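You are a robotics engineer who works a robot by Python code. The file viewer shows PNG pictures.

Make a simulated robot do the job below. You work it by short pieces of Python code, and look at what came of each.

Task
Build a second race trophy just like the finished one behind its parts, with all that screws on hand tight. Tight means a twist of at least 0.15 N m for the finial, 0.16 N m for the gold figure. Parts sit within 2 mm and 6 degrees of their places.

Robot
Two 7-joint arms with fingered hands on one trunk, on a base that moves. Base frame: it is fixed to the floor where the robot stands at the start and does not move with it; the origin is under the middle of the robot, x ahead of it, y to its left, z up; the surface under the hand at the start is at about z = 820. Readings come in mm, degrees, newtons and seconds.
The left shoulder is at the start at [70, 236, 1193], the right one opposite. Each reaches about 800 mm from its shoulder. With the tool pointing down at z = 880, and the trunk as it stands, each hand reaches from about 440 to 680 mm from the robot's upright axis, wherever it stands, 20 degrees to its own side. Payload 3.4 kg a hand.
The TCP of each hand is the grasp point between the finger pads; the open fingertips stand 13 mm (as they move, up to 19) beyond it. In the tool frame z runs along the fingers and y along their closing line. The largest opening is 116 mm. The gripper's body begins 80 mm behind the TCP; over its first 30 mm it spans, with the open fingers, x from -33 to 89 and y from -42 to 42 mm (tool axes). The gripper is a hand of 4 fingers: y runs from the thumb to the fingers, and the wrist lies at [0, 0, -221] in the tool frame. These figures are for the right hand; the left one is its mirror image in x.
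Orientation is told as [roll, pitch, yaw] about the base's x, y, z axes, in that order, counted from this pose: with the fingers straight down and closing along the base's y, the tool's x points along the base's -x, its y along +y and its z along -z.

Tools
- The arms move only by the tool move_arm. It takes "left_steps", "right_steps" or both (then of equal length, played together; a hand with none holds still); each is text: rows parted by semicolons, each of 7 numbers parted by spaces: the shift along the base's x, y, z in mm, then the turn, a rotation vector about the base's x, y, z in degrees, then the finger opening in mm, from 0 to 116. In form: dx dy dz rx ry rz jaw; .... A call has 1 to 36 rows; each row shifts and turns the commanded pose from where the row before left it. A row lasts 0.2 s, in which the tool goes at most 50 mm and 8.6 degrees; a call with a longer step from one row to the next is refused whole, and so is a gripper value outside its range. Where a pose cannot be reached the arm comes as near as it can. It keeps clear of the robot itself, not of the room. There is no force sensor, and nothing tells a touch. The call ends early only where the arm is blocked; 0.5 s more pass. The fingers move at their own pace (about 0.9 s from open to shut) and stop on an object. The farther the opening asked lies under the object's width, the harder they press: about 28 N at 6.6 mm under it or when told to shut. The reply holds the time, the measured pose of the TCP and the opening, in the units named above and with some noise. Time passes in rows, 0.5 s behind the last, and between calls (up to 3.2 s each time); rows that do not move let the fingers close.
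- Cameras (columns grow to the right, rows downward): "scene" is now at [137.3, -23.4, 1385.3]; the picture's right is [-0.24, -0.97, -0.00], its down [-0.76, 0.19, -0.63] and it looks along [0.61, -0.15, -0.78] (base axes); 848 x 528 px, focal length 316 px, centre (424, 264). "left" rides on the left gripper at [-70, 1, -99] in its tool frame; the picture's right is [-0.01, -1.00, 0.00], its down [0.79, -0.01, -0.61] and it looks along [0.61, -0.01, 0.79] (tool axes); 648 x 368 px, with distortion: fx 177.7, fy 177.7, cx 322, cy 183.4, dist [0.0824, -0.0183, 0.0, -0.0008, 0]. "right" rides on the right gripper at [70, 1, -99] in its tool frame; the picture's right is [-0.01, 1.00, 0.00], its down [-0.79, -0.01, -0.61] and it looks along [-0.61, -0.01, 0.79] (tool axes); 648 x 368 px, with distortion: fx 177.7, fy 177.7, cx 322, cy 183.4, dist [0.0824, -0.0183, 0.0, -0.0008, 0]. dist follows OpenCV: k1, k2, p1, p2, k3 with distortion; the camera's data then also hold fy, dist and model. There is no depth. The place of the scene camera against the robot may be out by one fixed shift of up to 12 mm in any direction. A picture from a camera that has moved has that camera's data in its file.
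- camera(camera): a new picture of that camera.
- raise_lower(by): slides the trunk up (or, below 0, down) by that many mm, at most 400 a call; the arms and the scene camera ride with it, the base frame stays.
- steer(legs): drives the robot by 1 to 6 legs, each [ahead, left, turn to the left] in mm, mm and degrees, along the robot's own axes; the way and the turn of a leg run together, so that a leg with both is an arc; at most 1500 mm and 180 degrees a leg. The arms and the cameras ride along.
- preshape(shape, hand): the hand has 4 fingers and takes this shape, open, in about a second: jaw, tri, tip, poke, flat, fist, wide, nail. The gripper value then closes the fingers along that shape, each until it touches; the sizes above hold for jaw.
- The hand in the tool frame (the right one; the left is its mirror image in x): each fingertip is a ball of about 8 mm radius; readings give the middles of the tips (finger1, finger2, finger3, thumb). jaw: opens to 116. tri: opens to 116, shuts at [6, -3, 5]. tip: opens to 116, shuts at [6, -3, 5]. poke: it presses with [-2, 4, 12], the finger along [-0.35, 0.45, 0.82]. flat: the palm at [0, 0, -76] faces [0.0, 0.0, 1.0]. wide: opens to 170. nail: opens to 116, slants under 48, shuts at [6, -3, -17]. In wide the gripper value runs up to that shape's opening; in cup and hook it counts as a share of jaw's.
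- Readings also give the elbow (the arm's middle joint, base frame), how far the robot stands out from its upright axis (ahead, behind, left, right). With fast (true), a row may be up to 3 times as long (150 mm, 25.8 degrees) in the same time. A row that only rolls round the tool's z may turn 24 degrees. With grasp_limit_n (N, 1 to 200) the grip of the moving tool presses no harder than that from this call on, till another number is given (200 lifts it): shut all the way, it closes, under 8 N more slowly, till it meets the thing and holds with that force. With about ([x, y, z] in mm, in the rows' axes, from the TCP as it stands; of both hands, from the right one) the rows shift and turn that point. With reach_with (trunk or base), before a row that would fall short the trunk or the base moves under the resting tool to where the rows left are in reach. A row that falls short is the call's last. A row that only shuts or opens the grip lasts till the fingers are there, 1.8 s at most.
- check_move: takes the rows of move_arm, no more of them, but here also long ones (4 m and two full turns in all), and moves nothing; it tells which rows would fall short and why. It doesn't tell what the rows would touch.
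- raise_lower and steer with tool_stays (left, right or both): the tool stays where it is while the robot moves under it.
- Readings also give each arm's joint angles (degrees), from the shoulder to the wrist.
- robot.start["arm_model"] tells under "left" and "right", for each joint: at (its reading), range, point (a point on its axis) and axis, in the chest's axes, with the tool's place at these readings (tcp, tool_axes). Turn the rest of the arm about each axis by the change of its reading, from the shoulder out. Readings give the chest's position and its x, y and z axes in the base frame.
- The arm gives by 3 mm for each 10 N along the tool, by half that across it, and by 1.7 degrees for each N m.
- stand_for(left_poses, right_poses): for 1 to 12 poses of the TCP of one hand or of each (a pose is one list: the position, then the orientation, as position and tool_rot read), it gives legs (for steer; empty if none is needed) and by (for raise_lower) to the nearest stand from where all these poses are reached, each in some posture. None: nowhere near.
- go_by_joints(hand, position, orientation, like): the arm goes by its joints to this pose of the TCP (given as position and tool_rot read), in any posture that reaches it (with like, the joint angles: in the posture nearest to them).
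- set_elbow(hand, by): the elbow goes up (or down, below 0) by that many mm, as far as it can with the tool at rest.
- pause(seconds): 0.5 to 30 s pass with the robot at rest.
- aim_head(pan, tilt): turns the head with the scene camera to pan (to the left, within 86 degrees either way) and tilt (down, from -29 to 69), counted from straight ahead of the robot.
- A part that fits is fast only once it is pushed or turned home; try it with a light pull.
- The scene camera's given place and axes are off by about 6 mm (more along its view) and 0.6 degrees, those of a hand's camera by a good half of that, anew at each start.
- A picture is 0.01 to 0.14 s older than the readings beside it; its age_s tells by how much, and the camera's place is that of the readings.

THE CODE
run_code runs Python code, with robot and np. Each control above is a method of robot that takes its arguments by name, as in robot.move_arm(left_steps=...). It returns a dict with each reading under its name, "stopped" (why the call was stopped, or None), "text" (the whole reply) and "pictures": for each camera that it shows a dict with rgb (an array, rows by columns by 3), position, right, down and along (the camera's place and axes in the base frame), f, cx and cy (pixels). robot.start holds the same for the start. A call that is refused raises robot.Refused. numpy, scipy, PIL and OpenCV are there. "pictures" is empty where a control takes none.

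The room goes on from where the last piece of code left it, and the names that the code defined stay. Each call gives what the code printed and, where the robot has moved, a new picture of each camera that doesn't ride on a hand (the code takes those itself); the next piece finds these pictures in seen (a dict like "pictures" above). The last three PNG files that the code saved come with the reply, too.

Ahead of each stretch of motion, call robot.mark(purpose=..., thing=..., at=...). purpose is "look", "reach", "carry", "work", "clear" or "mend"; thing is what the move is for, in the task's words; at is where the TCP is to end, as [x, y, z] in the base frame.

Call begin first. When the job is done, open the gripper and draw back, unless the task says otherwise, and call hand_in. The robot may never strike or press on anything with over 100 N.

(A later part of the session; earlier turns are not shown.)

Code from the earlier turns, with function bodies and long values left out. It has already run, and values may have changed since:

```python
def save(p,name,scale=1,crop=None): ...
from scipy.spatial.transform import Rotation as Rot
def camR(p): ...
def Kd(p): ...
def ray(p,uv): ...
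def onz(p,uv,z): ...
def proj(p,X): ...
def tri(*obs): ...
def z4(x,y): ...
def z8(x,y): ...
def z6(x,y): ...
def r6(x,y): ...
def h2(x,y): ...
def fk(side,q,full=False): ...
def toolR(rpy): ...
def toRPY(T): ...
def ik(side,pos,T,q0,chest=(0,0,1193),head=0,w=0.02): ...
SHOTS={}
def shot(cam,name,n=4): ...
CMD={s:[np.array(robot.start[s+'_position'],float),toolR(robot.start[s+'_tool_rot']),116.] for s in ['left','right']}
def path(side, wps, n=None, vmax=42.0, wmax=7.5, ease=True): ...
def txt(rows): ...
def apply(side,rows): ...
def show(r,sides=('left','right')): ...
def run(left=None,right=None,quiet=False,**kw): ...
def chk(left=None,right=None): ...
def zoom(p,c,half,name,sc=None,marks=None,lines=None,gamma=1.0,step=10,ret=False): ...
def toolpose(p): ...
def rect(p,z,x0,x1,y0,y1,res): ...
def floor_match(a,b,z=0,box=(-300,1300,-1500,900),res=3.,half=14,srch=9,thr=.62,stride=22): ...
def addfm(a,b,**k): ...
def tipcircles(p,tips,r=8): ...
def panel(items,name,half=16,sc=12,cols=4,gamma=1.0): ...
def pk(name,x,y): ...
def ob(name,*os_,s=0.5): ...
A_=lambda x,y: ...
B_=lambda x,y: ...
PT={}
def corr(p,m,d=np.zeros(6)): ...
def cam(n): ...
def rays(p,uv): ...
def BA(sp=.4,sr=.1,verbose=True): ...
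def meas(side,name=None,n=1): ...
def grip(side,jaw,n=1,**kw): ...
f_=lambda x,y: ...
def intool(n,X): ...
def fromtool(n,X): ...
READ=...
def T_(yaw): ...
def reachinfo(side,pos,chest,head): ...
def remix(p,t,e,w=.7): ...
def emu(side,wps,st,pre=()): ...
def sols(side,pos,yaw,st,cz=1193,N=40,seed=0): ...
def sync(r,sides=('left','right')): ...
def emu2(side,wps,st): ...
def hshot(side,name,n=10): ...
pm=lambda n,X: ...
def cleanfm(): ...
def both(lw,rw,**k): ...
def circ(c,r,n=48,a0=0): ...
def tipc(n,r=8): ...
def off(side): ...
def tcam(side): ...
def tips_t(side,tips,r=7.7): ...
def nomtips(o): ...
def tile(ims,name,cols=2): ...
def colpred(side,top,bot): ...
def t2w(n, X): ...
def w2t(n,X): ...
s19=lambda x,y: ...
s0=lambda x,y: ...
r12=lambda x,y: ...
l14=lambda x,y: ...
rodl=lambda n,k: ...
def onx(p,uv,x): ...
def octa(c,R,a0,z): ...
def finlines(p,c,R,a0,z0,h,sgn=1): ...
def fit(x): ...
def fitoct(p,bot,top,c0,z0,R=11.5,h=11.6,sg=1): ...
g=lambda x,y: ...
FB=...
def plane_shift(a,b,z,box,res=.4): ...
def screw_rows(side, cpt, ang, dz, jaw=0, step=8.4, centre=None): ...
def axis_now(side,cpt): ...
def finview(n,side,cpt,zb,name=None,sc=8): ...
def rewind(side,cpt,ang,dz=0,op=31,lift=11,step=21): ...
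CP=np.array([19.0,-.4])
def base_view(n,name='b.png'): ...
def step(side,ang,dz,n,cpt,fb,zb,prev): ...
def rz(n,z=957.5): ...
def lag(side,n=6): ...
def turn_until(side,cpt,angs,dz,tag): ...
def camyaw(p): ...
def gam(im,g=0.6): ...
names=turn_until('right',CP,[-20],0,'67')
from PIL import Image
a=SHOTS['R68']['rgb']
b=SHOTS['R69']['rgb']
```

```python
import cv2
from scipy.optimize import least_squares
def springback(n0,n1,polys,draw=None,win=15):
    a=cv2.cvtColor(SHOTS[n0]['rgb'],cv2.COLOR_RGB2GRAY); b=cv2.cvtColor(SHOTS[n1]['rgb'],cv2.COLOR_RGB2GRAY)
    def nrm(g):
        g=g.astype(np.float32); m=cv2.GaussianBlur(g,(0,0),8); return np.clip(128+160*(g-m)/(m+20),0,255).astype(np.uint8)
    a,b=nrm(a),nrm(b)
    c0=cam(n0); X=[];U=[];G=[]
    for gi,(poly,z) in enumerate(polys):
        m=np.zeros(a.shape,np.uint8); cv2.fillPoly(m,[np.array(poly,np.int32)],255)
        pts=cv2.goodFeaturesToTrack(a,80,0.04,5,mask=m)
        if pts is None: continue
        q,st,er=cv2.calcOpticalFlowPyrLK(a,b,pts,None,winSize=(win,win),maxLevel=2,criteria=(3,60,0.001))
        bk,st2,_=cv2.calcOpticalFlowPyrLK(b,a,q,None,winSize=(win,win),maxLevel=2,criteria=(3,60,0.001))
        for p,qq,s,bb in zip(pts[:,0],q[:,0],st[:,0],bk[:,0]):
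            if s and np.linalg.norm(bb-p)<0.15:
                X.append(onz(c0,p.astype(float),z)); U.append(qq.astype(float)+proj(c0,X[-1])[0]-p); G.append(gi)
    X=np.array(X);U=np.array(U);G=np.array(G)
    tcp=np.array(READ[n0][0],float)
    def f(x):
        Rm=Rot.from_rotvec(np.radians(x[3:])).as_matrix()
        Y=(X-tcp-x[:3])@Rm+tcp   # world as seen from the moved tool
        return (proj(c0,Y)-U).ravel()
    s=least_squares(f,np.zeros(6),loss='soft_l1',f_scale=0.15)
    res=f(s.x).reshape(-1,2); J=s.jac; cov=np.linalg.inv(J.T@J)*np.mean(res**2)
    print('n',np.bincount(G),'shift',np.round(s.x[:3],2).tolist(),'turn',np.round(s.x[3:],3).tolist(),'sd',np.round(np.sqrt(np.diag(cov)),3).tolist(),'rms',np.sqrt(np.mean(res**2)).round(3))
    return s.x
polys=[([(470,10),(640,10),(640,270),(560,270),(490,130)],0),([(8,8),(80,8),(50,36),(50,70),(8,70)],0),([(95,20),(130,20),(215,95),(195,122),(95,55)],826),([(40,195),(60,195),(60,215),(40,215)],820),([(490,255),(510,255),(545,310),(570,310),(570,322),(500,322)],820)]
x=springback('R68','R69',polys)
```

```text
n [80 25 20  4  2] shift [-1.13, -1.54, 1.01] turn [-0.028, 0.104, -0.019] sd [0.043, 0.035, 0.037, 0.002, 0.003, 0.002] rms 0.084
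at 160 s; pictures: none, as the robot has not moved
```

```python
def posecam(side,t,T):
    c=dict(tcam(side)); Rm=T@camR(c); c['position']=np.array(t)+T@c['position']; c['right'],c['down'],c['along']=Rm.T; return c
def nrmg(rgb):
    g=cv2.cvtColor(rgb,cv2.COLOR_RGB2GRAY).astype(np.float32); m=cv2.GaussianBlur(g,(0,0),8); return np.clip(128+160*(g-m)/(m+20),0,255).astype(np.uint8)
HM=np.full((368,648),255,np.uint8); cv2.fillPoly(HM,[np.array([(100,368),(165,300),(185,180),(270,125),(380,125),(480,170),(500,290),(560,368)],np.int32)],0)
def rays(c,uv):
    K,d=Kd(c); n=cv2.undistortPoints(np.array(uv,float).reshape(-1,1,2),K,d)[:,0]
    return np.c_[n,np.ones(len(n))]@camR(c).T
def onzs(c,uv,z):
    v=rays(c,uv); return c['position']+v*((z-c['position'][2])/v[:,2])[:,None]
GRID=np.stack(np.meshgrid(np.arange(648.),np.arange(368.)),-1).reshape(-1,2)
def register(side,nA,cA,nB,tB,TB,polys,win=15,it=2,verbose=True):
    a=nrmg(SHOTS[nA]['rgb']); b0=nrmg(SHOTS[nB]['rgb']); x=np.zeros(6)
    mk=lambda x: posecam(side,tB+x[:3],Rot.from_rotvec(np.radians(x[3:])).as_matrix()@TB)
    for _ in range(it):
        cB=mk(x); X=[];U=[];G=[]
        for gi,(poly,z) in enumerate(polys):
            W=onzs(cA,GRID,z); uv=proj(cB,W).astype(np.float32).reshape(368,648,2)
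            b=cv2.remap(b0,uv[...,0],uv[...,1],cv2.INTER_CUBIC); ok=cv2.erode(cv2.remap(HM,uv[...,0],uv[...,1],cv2.INTER_NEAREST),np.ones((win,win),np.uint8))
            m=np.zeros(a.shape,np.uint8); cv2.fillPoly(m,[np.array(poly,np.int32)],255); m&=ok
            pts=cv2.goodFeaturesToTrack(a,80,0.04,5,mask=m)
            if pts is None: continue
            q,st,er=cv2.calcOpticalFlowPyrLK(a,b,pts,None,winSize=(win,win),maxLevel=1,criteria=(3,60,0.001))
            bk,st2,_=cv2.calcOpticalFlowPyrLK(b,a,q,None,winSize=(win,win),maxLevel=1,criteria=(3,60,0.001))
            g=(st[:,0]>0)&(np.linalg.norm(bk-pts,axis=2)[:,0]<0.2)&(np.linalg.norm(q-pts,axis=2)[:,0]<5)
            if g.sum()==0: continue
            X+=list(onzs(cA,pts[g,0],z)); U+=list(proj(cB,onzs(cA,q[g,0],z))); G+=[gi]*g.sum()
        X=np.array(X);U=np.array(U)
        f=lambda x:np.r_[(proj(mk(x),X)-U).ravel(),x[:3]*0.03,x[3:]*0.3]
        s=least_squares(f,x,loss='soft_l1',f_scale=0.15); x=s.x
    res=f(x)[:-6]; cov=np.linalg.inv(s.jac.T@s.jac)*np.mean(res**2)
    if verbose: print(nB,'n',np.bincount(G).tolist(),'shift',np.round(x[:3],2).tolist(),'turn',np.round(x[3:],3).tolist(),'sd',np.round(np.sqrt(np.diag(cov))[[0,5]],3).tolist(),'rms',np.sqrt(np.mean(res**2)).round(3))
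    return x
AX=CMD['right'][0]+CMD['right'][1]@np.r_[CP,0]
cA=posecam('right',CMD['right'][0]+[0.5,1,1],CMD['right'][1])
def cmdpose(yaw,z): T=T_(yaw); return np.r_[AX[:2],z]-T@np.r_[CP,0]+[0.5,1,1],T
print(toRPY(CMD['right'][1]).tolist(),AX)
y0=toRPY(CMD['right'][1])[2]
for k,yw,z in[('R68',0,969.4),('R66a',20,969.4),('R65a',40,969.4),('R64b',102,969.6),('R61',-22,969.7),('R60',46,969.9),('R62',-67,970.2)]:
    t,T=cmdpose(y0+yw,z)
    try: register('right','R69',cA,k,t,T,polys)
    except Exception as e: print(k,e)
```

```text
[0.0, 0.0, 34.99999999999996] [ 419.  -307.   969.4]
R68 n [74, 20, 18, 2, 3] shift [1.1, 1.49, -0.98] turn [0.034, -0.11, 0.018] sd [0.079, 0.003] rms 0.144
R66a n [75, 0, 7] shift [-0.74, 1.5, 0.74] turn [0.283, -0.232, 0.35] sd [0.33, 0.011] rms 0.078
R65a n [4] shift [0.04, 0.78, 1.11] turn [0.345, 0.143, 0.153] sd [1.29, 0.083] rms 0.044
R64b n [1, 0, 0, 0, 1] shift [-1.06, -0.05, -1.26] turn [0.335, 0.04, -0.062] sd [0.056, 0.005] rms 0.005
R61 n [19, 13, 12] shift [0.84, 1.54, -2.12] turn [-0.033, 0.086, 0.009] sd [0.176, 0.008] rms 0.176
R60 operands could not be broadcast together with shapes (1,0) (3,) 
R62 operands could not be broadcast together with shapes (1,0) (3,)
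at 160 s; pictures: none, as the robot has not moved
```

```python
zoom('R69',(325,148),(40,36),'a.png',sc=14,step=5,lines=[proj(tcam('right'),octa([21.5,-0.6],11.5,0,z)) for z in(13,13-11.6)])
```

```text
a.png u=284.5+x/14, v=111.5+y/14
at 160 s; pictures: a.png
```

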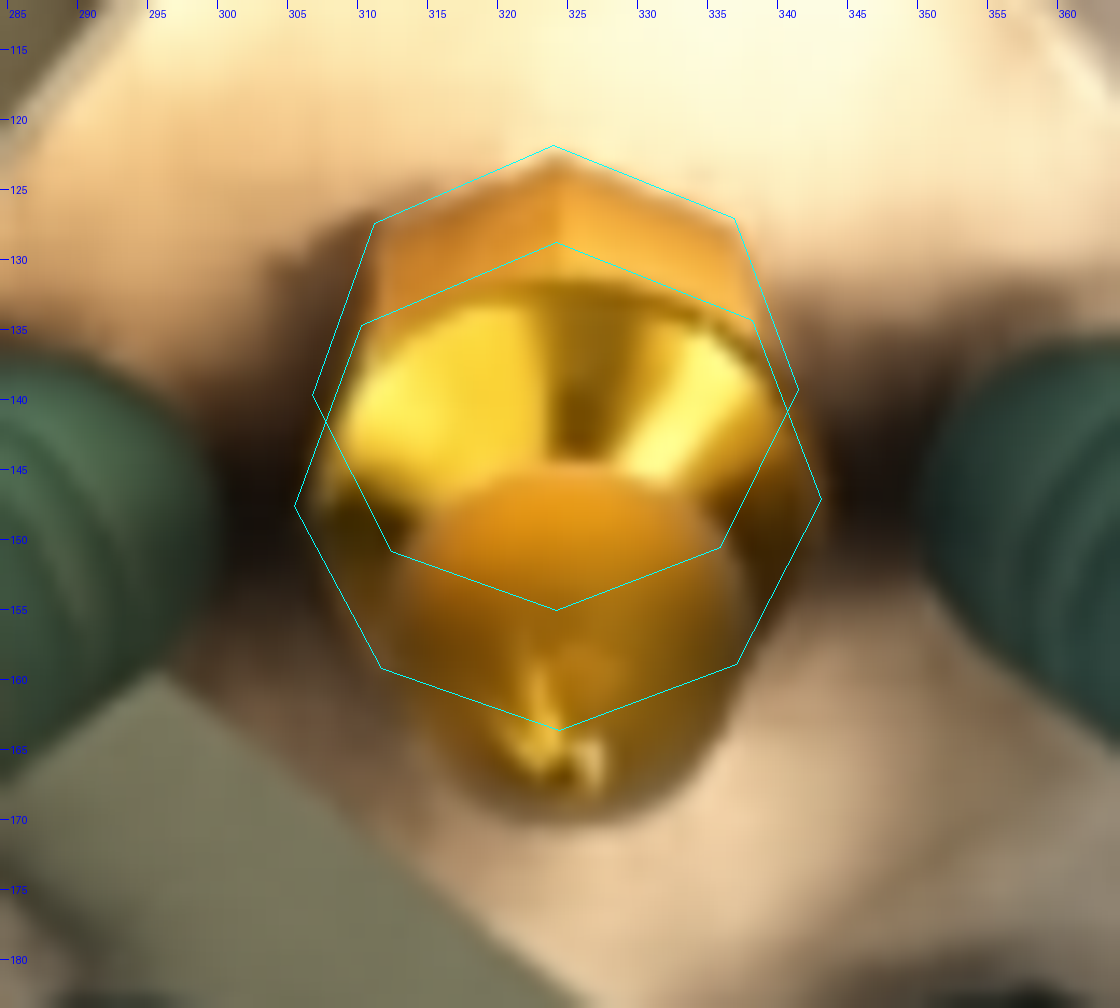

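```python
robot.mark(purpose='work',thing='finial',at=[428,-292,969.4])
rows=rewind('right',[21.1,-0.3],30,dz=0,op=31,lift=10,step=8)[1:]
sh=T_(65)@np.array([1.9,0,0]); rows[-3:-1,:3]+=sh/2
r=run(right=rows)
hshot('right','R70',12); C70=[CMD['right'][0].copy(),CMD['right'][1].copy()]
CP=[19.2,-0.3]
r=run(right=np.array([[0,0,0,0,0,0,25],[0,0,0,0,0,0,19],[0,0,0,0,0,0,0]],float),grasp_limit_n=24)
print(r['right_fingertips'])
hshot('right','R71',12)
r=run(right=screw_rows('right',CP,-15,0,step=5)); print(r['right_fingertips'])
hshot('right','R72',12); shot('scene','S72',8); C72=[CMD['right'][0].copy(),CMD['right'][1].copy()]
tile([finview(k,'right',FB[:2],FB[2],sc=6) for k in['R70','R71','R72']],'a.png',3); base_view('S72')
Image.fromarray(np.vstack([SHOTS['R70']['rgb'],SHOTS['R72']['rgb']])).resize((648*2,368*4),Image.BICUBIC).save('c.png')
```

```text
right [425.7, -288.9, 970.8] [-0.2, 0.0, 65.1] open 32.3 | cmd [ 425.1 -290.6  969.4] [ 0.  0. 65.] q [69.4, 50.5, -74.0, 130.7, -100.3, 98.4, 112.0]
t 161.4 chest [60.2, -206.6, 1216.7]
right [426.0, -288.8, 970.3] [-0.2, 0.0, 64.9] open 22.2 | cmd [ 425.1 -290.6  969.4] [ 0.  0. 65.] q [69.2, 50.5, -74.1, 130.7, -100.5, 98.2, 112.2]
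t 162.8 chest [60.5, -206.9, 1216.7]
[[19.2, 14.9, 2.8], [-18.8, 4.3, -0.9], [-18.9, -4.7, -1.4], [18.9, -16.6, 2.8]]
right [431.3, -290.5, 969.8] [0.2, 0.0, 50.3] open 22.0 | cmd [ 429.4 -293.3  969.4] [ 0.  0. 50.] q [68.3, 51.0, -73.0, 130.2, -100.5, 98.3, 125.4]
t 164.1 chest [60.7, -206.7, 1216.7]
[[19.2, 14.9, 2.8], [-18.8, 4.3, -0.9], [-18.9, -4.7, -1.4], [16.6, -16.0, 2.0]]
b.png u=374.5+x/8, v=292.5+y/8
at 164 s; pictures: scene, a.png, b.png, c.png
```

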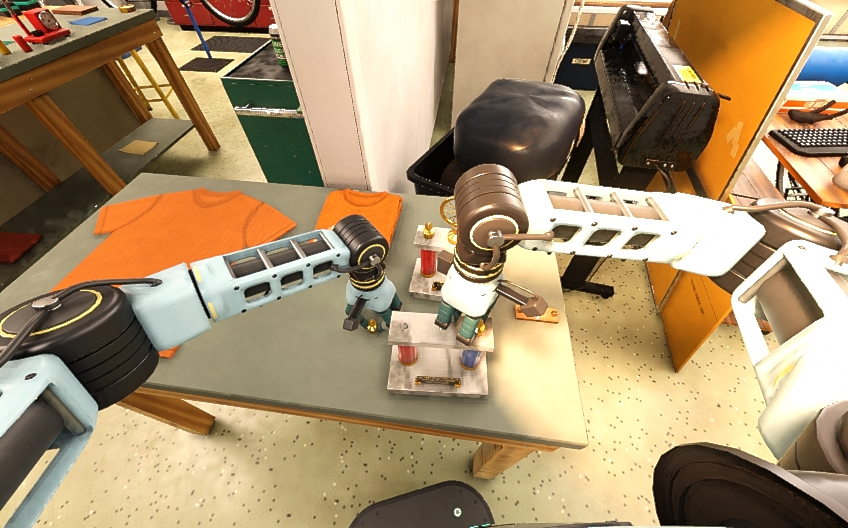

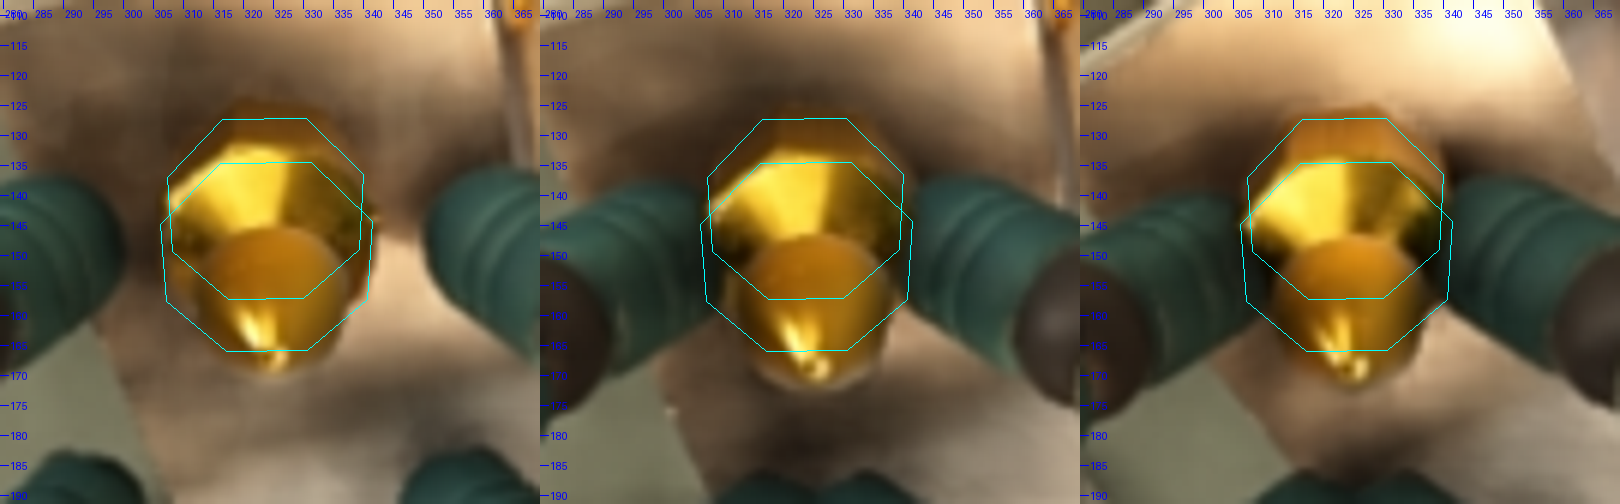

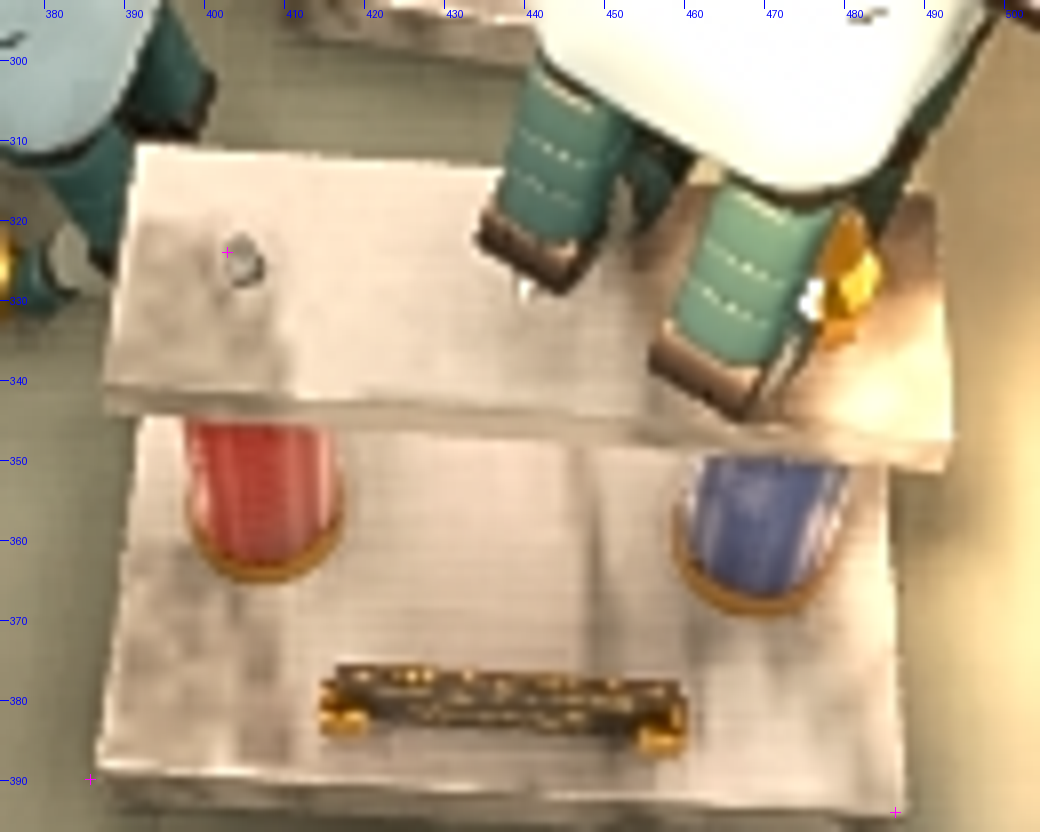

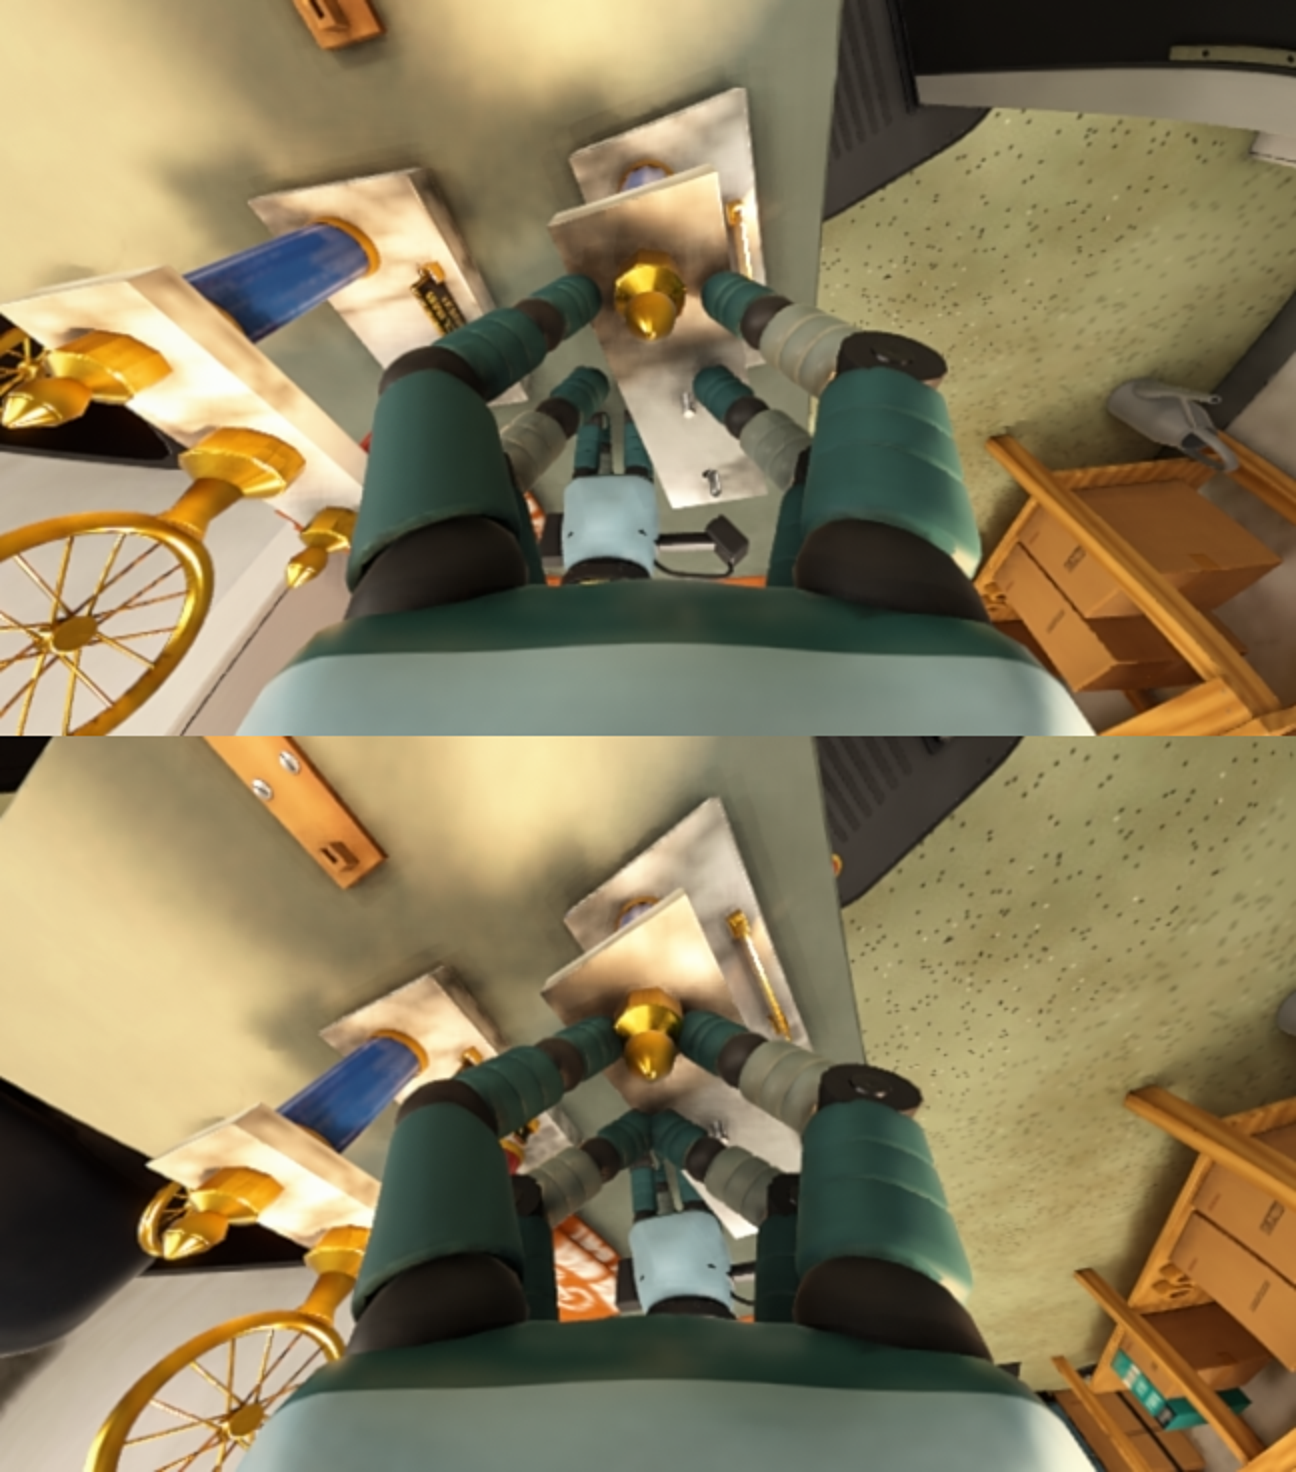

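```python
polys70=[([(425,115),(490,65),(610,62),(640,90),(640,140),(590,185),(490,205),(480,165),(420,155)],0),([(140,2),(200,2),(200,32),(150,32)],826),([(118,92),(212,76),(235,120),(200,165),(165,150)],844)]
o=np.array([0.5,1,1])
c70=posecam('right',C70[0]+o,C70[1])
register('right','R70',c70,'R71',C70[0]+o,C70[1],polys70)
register('right','R70',c70,'R72',C72[0]+o,C72[1],polys70)
register('right','R69',cA,'R72',C72[0]+o,C72[1],polys)
register('right','R69',cA,'R70',C70[0]+o,C70[1],polys)
```

```text
R71 n [77, 7, 19] shift [0.44, -0.34, -1.66] turn [0.051, 0.057, -0.185] sd [0.129, 0.016] rms 0.156
R72 n [59, 6, 17] shift [-0.23, -0.11, -1.41] turn [0.292, 0.311, 0.277] sd [0.335, 0.03] rms 0.248
R72 n [79, 0, 9] shift [0.43, 0.89, -0.72] turn [0.431, 0.043, 0.305] sd [0.235, 0.01] rms 0.082
R70 n [51] shift [0.74, 1.85, 0.82] turn [0.119, -0.265, 0.047] sd [1.245, 0.017] rms 0.079
at 164 s; pictures: none, as the robot has not moved
```

```python
r=run(right=screw_rows('right',CP,-7,0,step=4)); print(r['right_fingertips'])
hshot('right','R73',12); shot('scene','S73',8); C73=[CMD['right'][0].copy(),CMD['right'][1].copy()]
tile([finview(k,'right',FB[:2],FB[2],sc=8) for k in['R72','R73']],'a.png',2); base_view('S73')
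register('right','R69',cA,'R73',C73[0]+o,C73[1],polys)
register('right','R70',c70,'R73',C73[0]+o,C73[1],polys70)
```

```text
right [432.2, -292.6, 969.4] [-0.2, 0.0, 43.3] open 22.0 | cmd [ 431.1 -294.8  969.4] [ 0.  0. 43.] q [68.0, 51.2, -72.6, 130.1, -100.8, 98.8, 132.1]
t 165.1 chest [61.7, -204.6, 1216.6]
[[19.2, 14.9, 2.8], [-18.8, 4.3, -0.9], [-18.9, -4.7, -1.4], [16.6, -16.0, 2.0]]
b.png u=374.5+x/8, v=292.5+y/8
R73 n [79, 0, 12] shift [0.16, 0.73, -1.01] turn [0.115, -0.163, 0.385] sd [0.108, 0.007] rms 0.068
R73 n [46, 7, 10] shift [-0.5, -0.5, -1.88] turn [0.002, 0.091, 0.375] sd [0.518, 0.038] rms 0.279
at 165 s; pictures: scene, a.png, b.png
```

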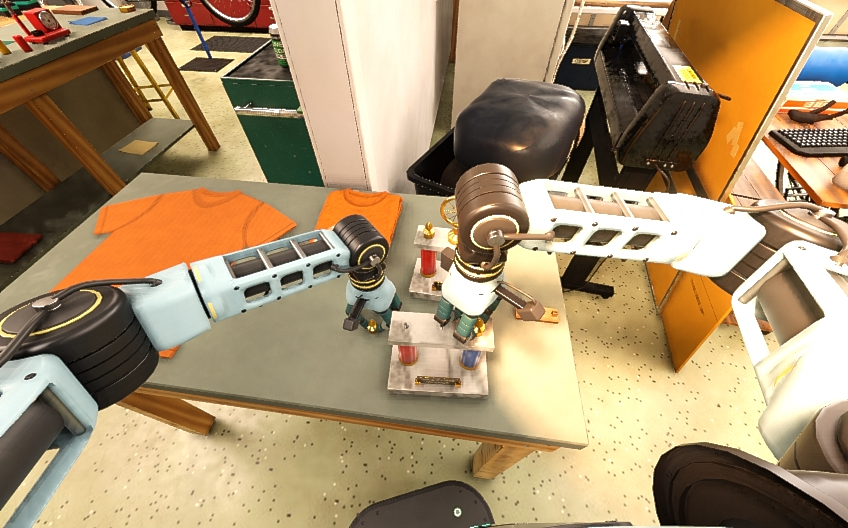

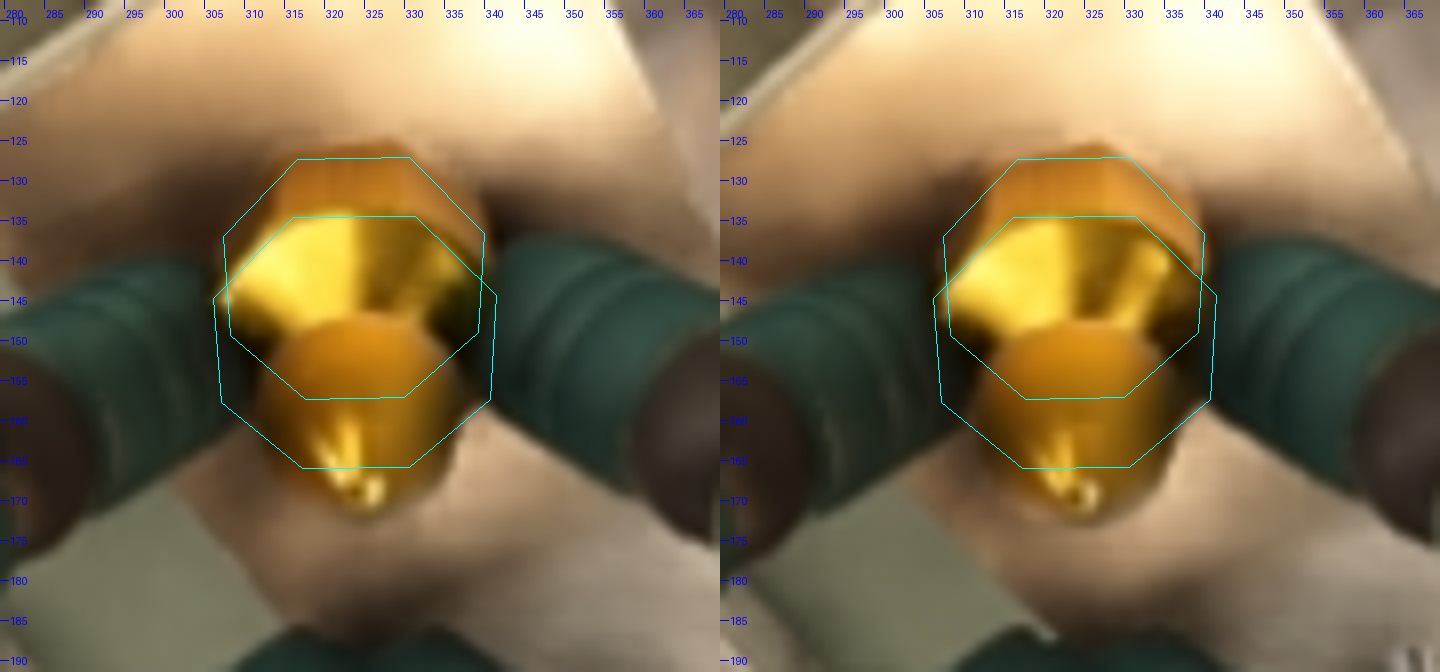

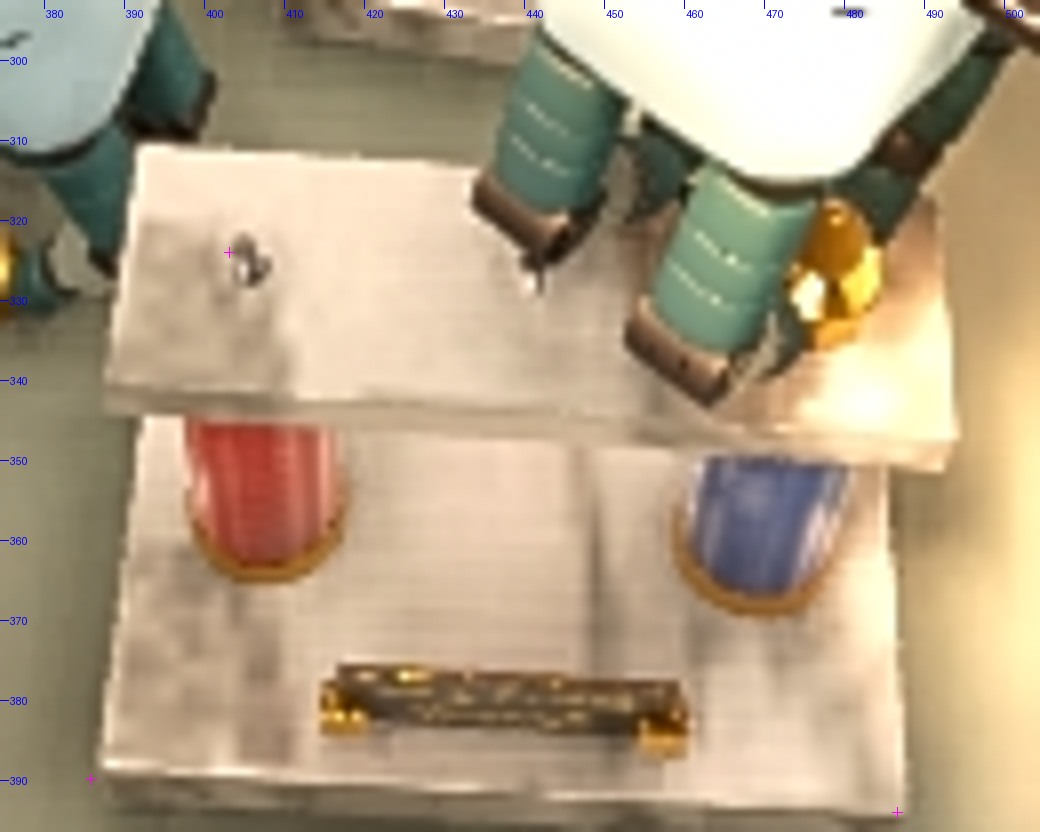

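```python
robot.mark(purpose='clear',thing='finial',at=[470,-450,1075])
r=grip('right',34)
hshot('right','R74',12)
c74=posecam('right',C73[0]+o,C73[1])
Image.fromarray(SHOTS['R74']['rgb']).resize((648*2,368*2),Image.BICUBIC).save('a.png')
register('right','R69',cA,'R74',C73[0]+o,C73[1],polys)
print(PT['rodLtop'],{k:np.round(v,1) for k,v in PT.items()})
```

```text
right [432.7, -294.1, 971.4] [-0.2, 0.0, 43.0] open 32.9 | cmd [ 431.1 -294.8  969.4] [ 0.  0. 43.] q [68.1, 51.2, -72.4, 130.1, -100.6, 98.9, 132.5]
t 166.6 chest [60.7, -206.9, 1216.8]
R74 n [80, 1, 13] shift [0.3, 0.03, 0.65] turn [0.072, -0.183, -0.12] sd [0.106, 0.007] rms 0.077
[ 432.9 -195.9  968.4] {'screwF': array([ 501.9, -465.9,  827.5]), 'npTR': array([ 504.5, -503.2,  856.2]), 'npTL': array([ 520. , -432.9,  857.2]), 'tableFR': array([ 271.5, -478.8,  818.9]), 'baseFR': array([ 356.1, -327.6,  843.1]), 'blueTop': array([ 694.7, -384.3,  919.3]), 'modelFR': array([ 534.5, -373.5,  841.8]), 'clipR': array([ 375.8, -278.2,  849.9]), 'clipL': array([ 384.5, -209.3,  851. ]), 'screwB': array([ 522.2, -470.3,  828. ]), 'baseBR': array([ 450.3, -338.9,  841.9]), 'baseFL': array([ 377.9, -157.2,  842.9]), 'rodRfoot': array([ 418.5, -304.7,  844.5]), 'rodRtop': array([ 419. , -304.7,  968.7]), 'rodLfoot': array([ 432.9, -195.3,  844.6]), 'mnpTL': array([ 580. , -259.5,  873.4]), 'mnpTR': array([ 561.2, -328.1,  872.4]), 'modelFL': array([ 580.2, -207. ,  842.8]), 'baseBL': array([ 472.4, -169. ,  843. ]), 'rodLtop': array([ 432.9, -195.9,  968.4]), 'redTop': array([458.6, -20.7, 920.6]), 'redTop2': array([ 478.2, -102.7,  919.5]), 'fin1tip': array([ 507.6, -132.6,  853.3]), 'fin2tip': array([ 699.5, -508.8,  853.8]), 'heldN': array([ 475.5, -202.5,  997.2]), 'heldF': array([ 461.7, -311.7,  997.3]), 'phN':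 array([519.7, 169.6, 833.7]), 'phF': array([628.7, 156.8, 834.1])}
at 167 s; pictures: scene, a.png
```

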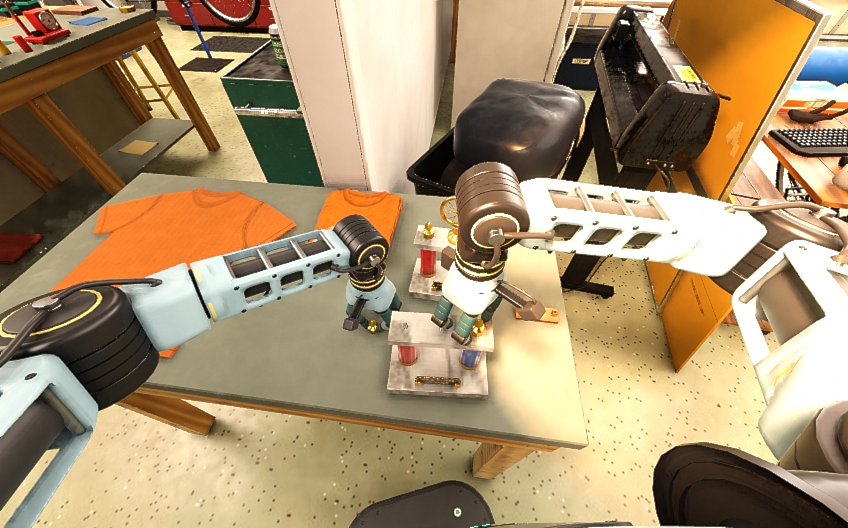

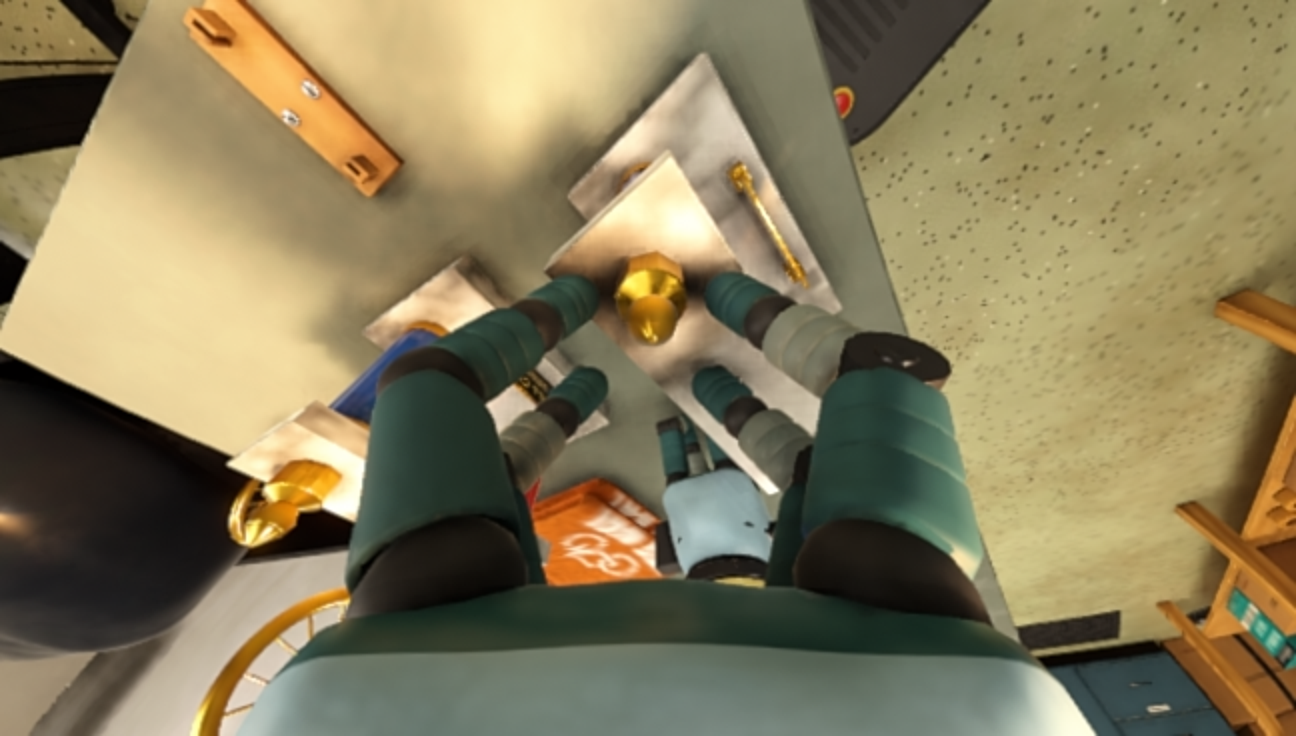

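```python
ROD=np.array([432.5,-198.5]); Tl=T_(170)
hov=np.r_[ROD,989.5]-Tl@np.array([-35,-1.1,0])-[0.5,1.2,0]
pl=CMD['left'][0]; pr=CMD['right'][0]
lw=[(pl+[0,0,40],None,0),(pl+[-3,0,135],[0,0,162],0),(np.r_[(pl[:2]*.65+hov[:2]*.35),1002],[0,0,166],0),(hov+[0,0,10],[0,0,170],0),(hov,[0,0,170],0)]
rw=[(pr+[0,0,50],None,36),([450,-370,1060],[0,0,34],40),([480,-450,1075],[0,0,25],40)]
L=path('left',lw,vmax=30); Rr=path('right',rw,vmax=38)
n=max(len(L),len(Rr)); Rr=np.vstack([Rr]+[[0,0,0,0,0,0,40]]*(n-len(Rr)))
print(len(L),len(Rr),hov); chk(L,Rr)
print(np.round(np.cumsum(L[:,:3],0)+pl,0).tolist()); print(np.round(np.cumsum(Rr[:,:3],0)+pr,0).tolist())
```

```text
10 10 [ 466.3 -206.9  989.5]
every row is in reach
left fingertips at the last pose, as now bent (base frame): [[445.0, -213.0, 987.0], [484.0, -212.0, 990.0], [485.0, -204.0, 990.0], [449.0, -189.0, 987.0]]
right fingertips at the last pose, as now bent (base frame): [[453.0, -435.0, 1071.0], [488.0, -420.0, 1072.0], [508.0, -463.0, 1071.0], [475.0, -479.0, 1072.0]]
[[527.0, -140.0, 847.0], [527.0, -140.0, 874.0], [526.0, -140.0, 902.0], [525.0, -140.0, 930.0], [524.0, -140.0, 957.0], [517.0, -149.0, 981.0], [506.0, -163.0, 1002.0], [487.0, -184.0, 1001.0], [469.0, -204.0, 1000.0], [466.0, -207.0, 990.0]]
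[[431.0, -295.0, 988.0], [432.0, -300.0, 1022.0], [440.0, -332.0, 1040.0], [449.0, -364.0, 1057.0], [461.0, -398.0, 1065.0], [474.0, -433.0, 1072.0], [480.0, -450.0, 1075.0], [480.0, -450.0, 1075.0], [480.0, -450.0, 1075.0], [480.0, -450.0, 1075.0]]
at 167 s; pictures: scene
```

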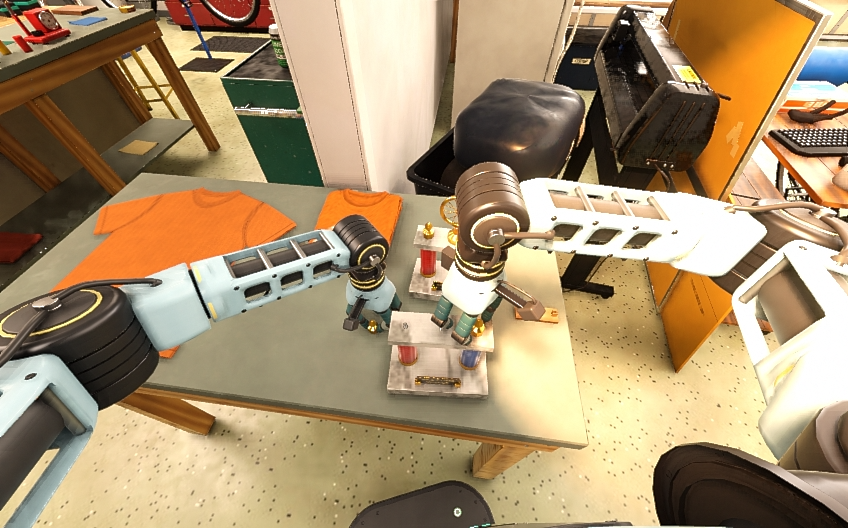

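```python
robot.mark(purpose='carry',thing='finial',at=[round(float(v),1) for v in hov])
r=run(left=L,right=Rr)
hshot('left','L75',12); hshot('right','R75',8); shot('scene','S75',8)
print(r['left_fingertips'])
Image.fromarray(np.vstack([SHOTS['L75']['rgb'],SHOTS['R75']['rgb']])).resize((648*2,368*4),Image.BICUBIC).save('c.png')
zoom('L75',(322,138),(50,48),'a.png',sc=11,step=5,lines=[proj(tcam('left'),octa([-18.7,-1.1],11.5,22.5,z)) for z in(13,13-11.6)],marks=proj(cam('L75'),[np.r_[ROD,968.4],np.r_[ROD,957.5]]))
base_view('S75')
```

```text
left [465.9, -204.0, 990.3] [-0.2, 0.2, 170.1] open 14.4 | cmd [ 466.3 -206.9  989.5] [  0.   0. 170.] q [85.3, 5.8, -86.2, 91.1, -94.9, 93.5, 155.4]
right [479.7, -449.2, 1075.9] [-0.2, 0.1, 25.5] open 39.4 | cmd [ 480. -450. 1075.] [ 0.  0. 25.] q [73.7, 77.5, -56.5, 123.9, -83.1, 106.7, 120.5]
t 169.2 chest [60.6, -207.2, 1216.8]
[[-19.6, 11.4, 2.6], [18.7, 4.1, -0.4], [18.3, -2.7, -0.4], [-18.4, -13.7, 3.5]]
a.png u=271.5+x/11, v=89.5+y/11
b.png u=374.5+x/8, v=292.5+y/8
at 169 s; pictures: scene, c.png, a.png, b.png
```

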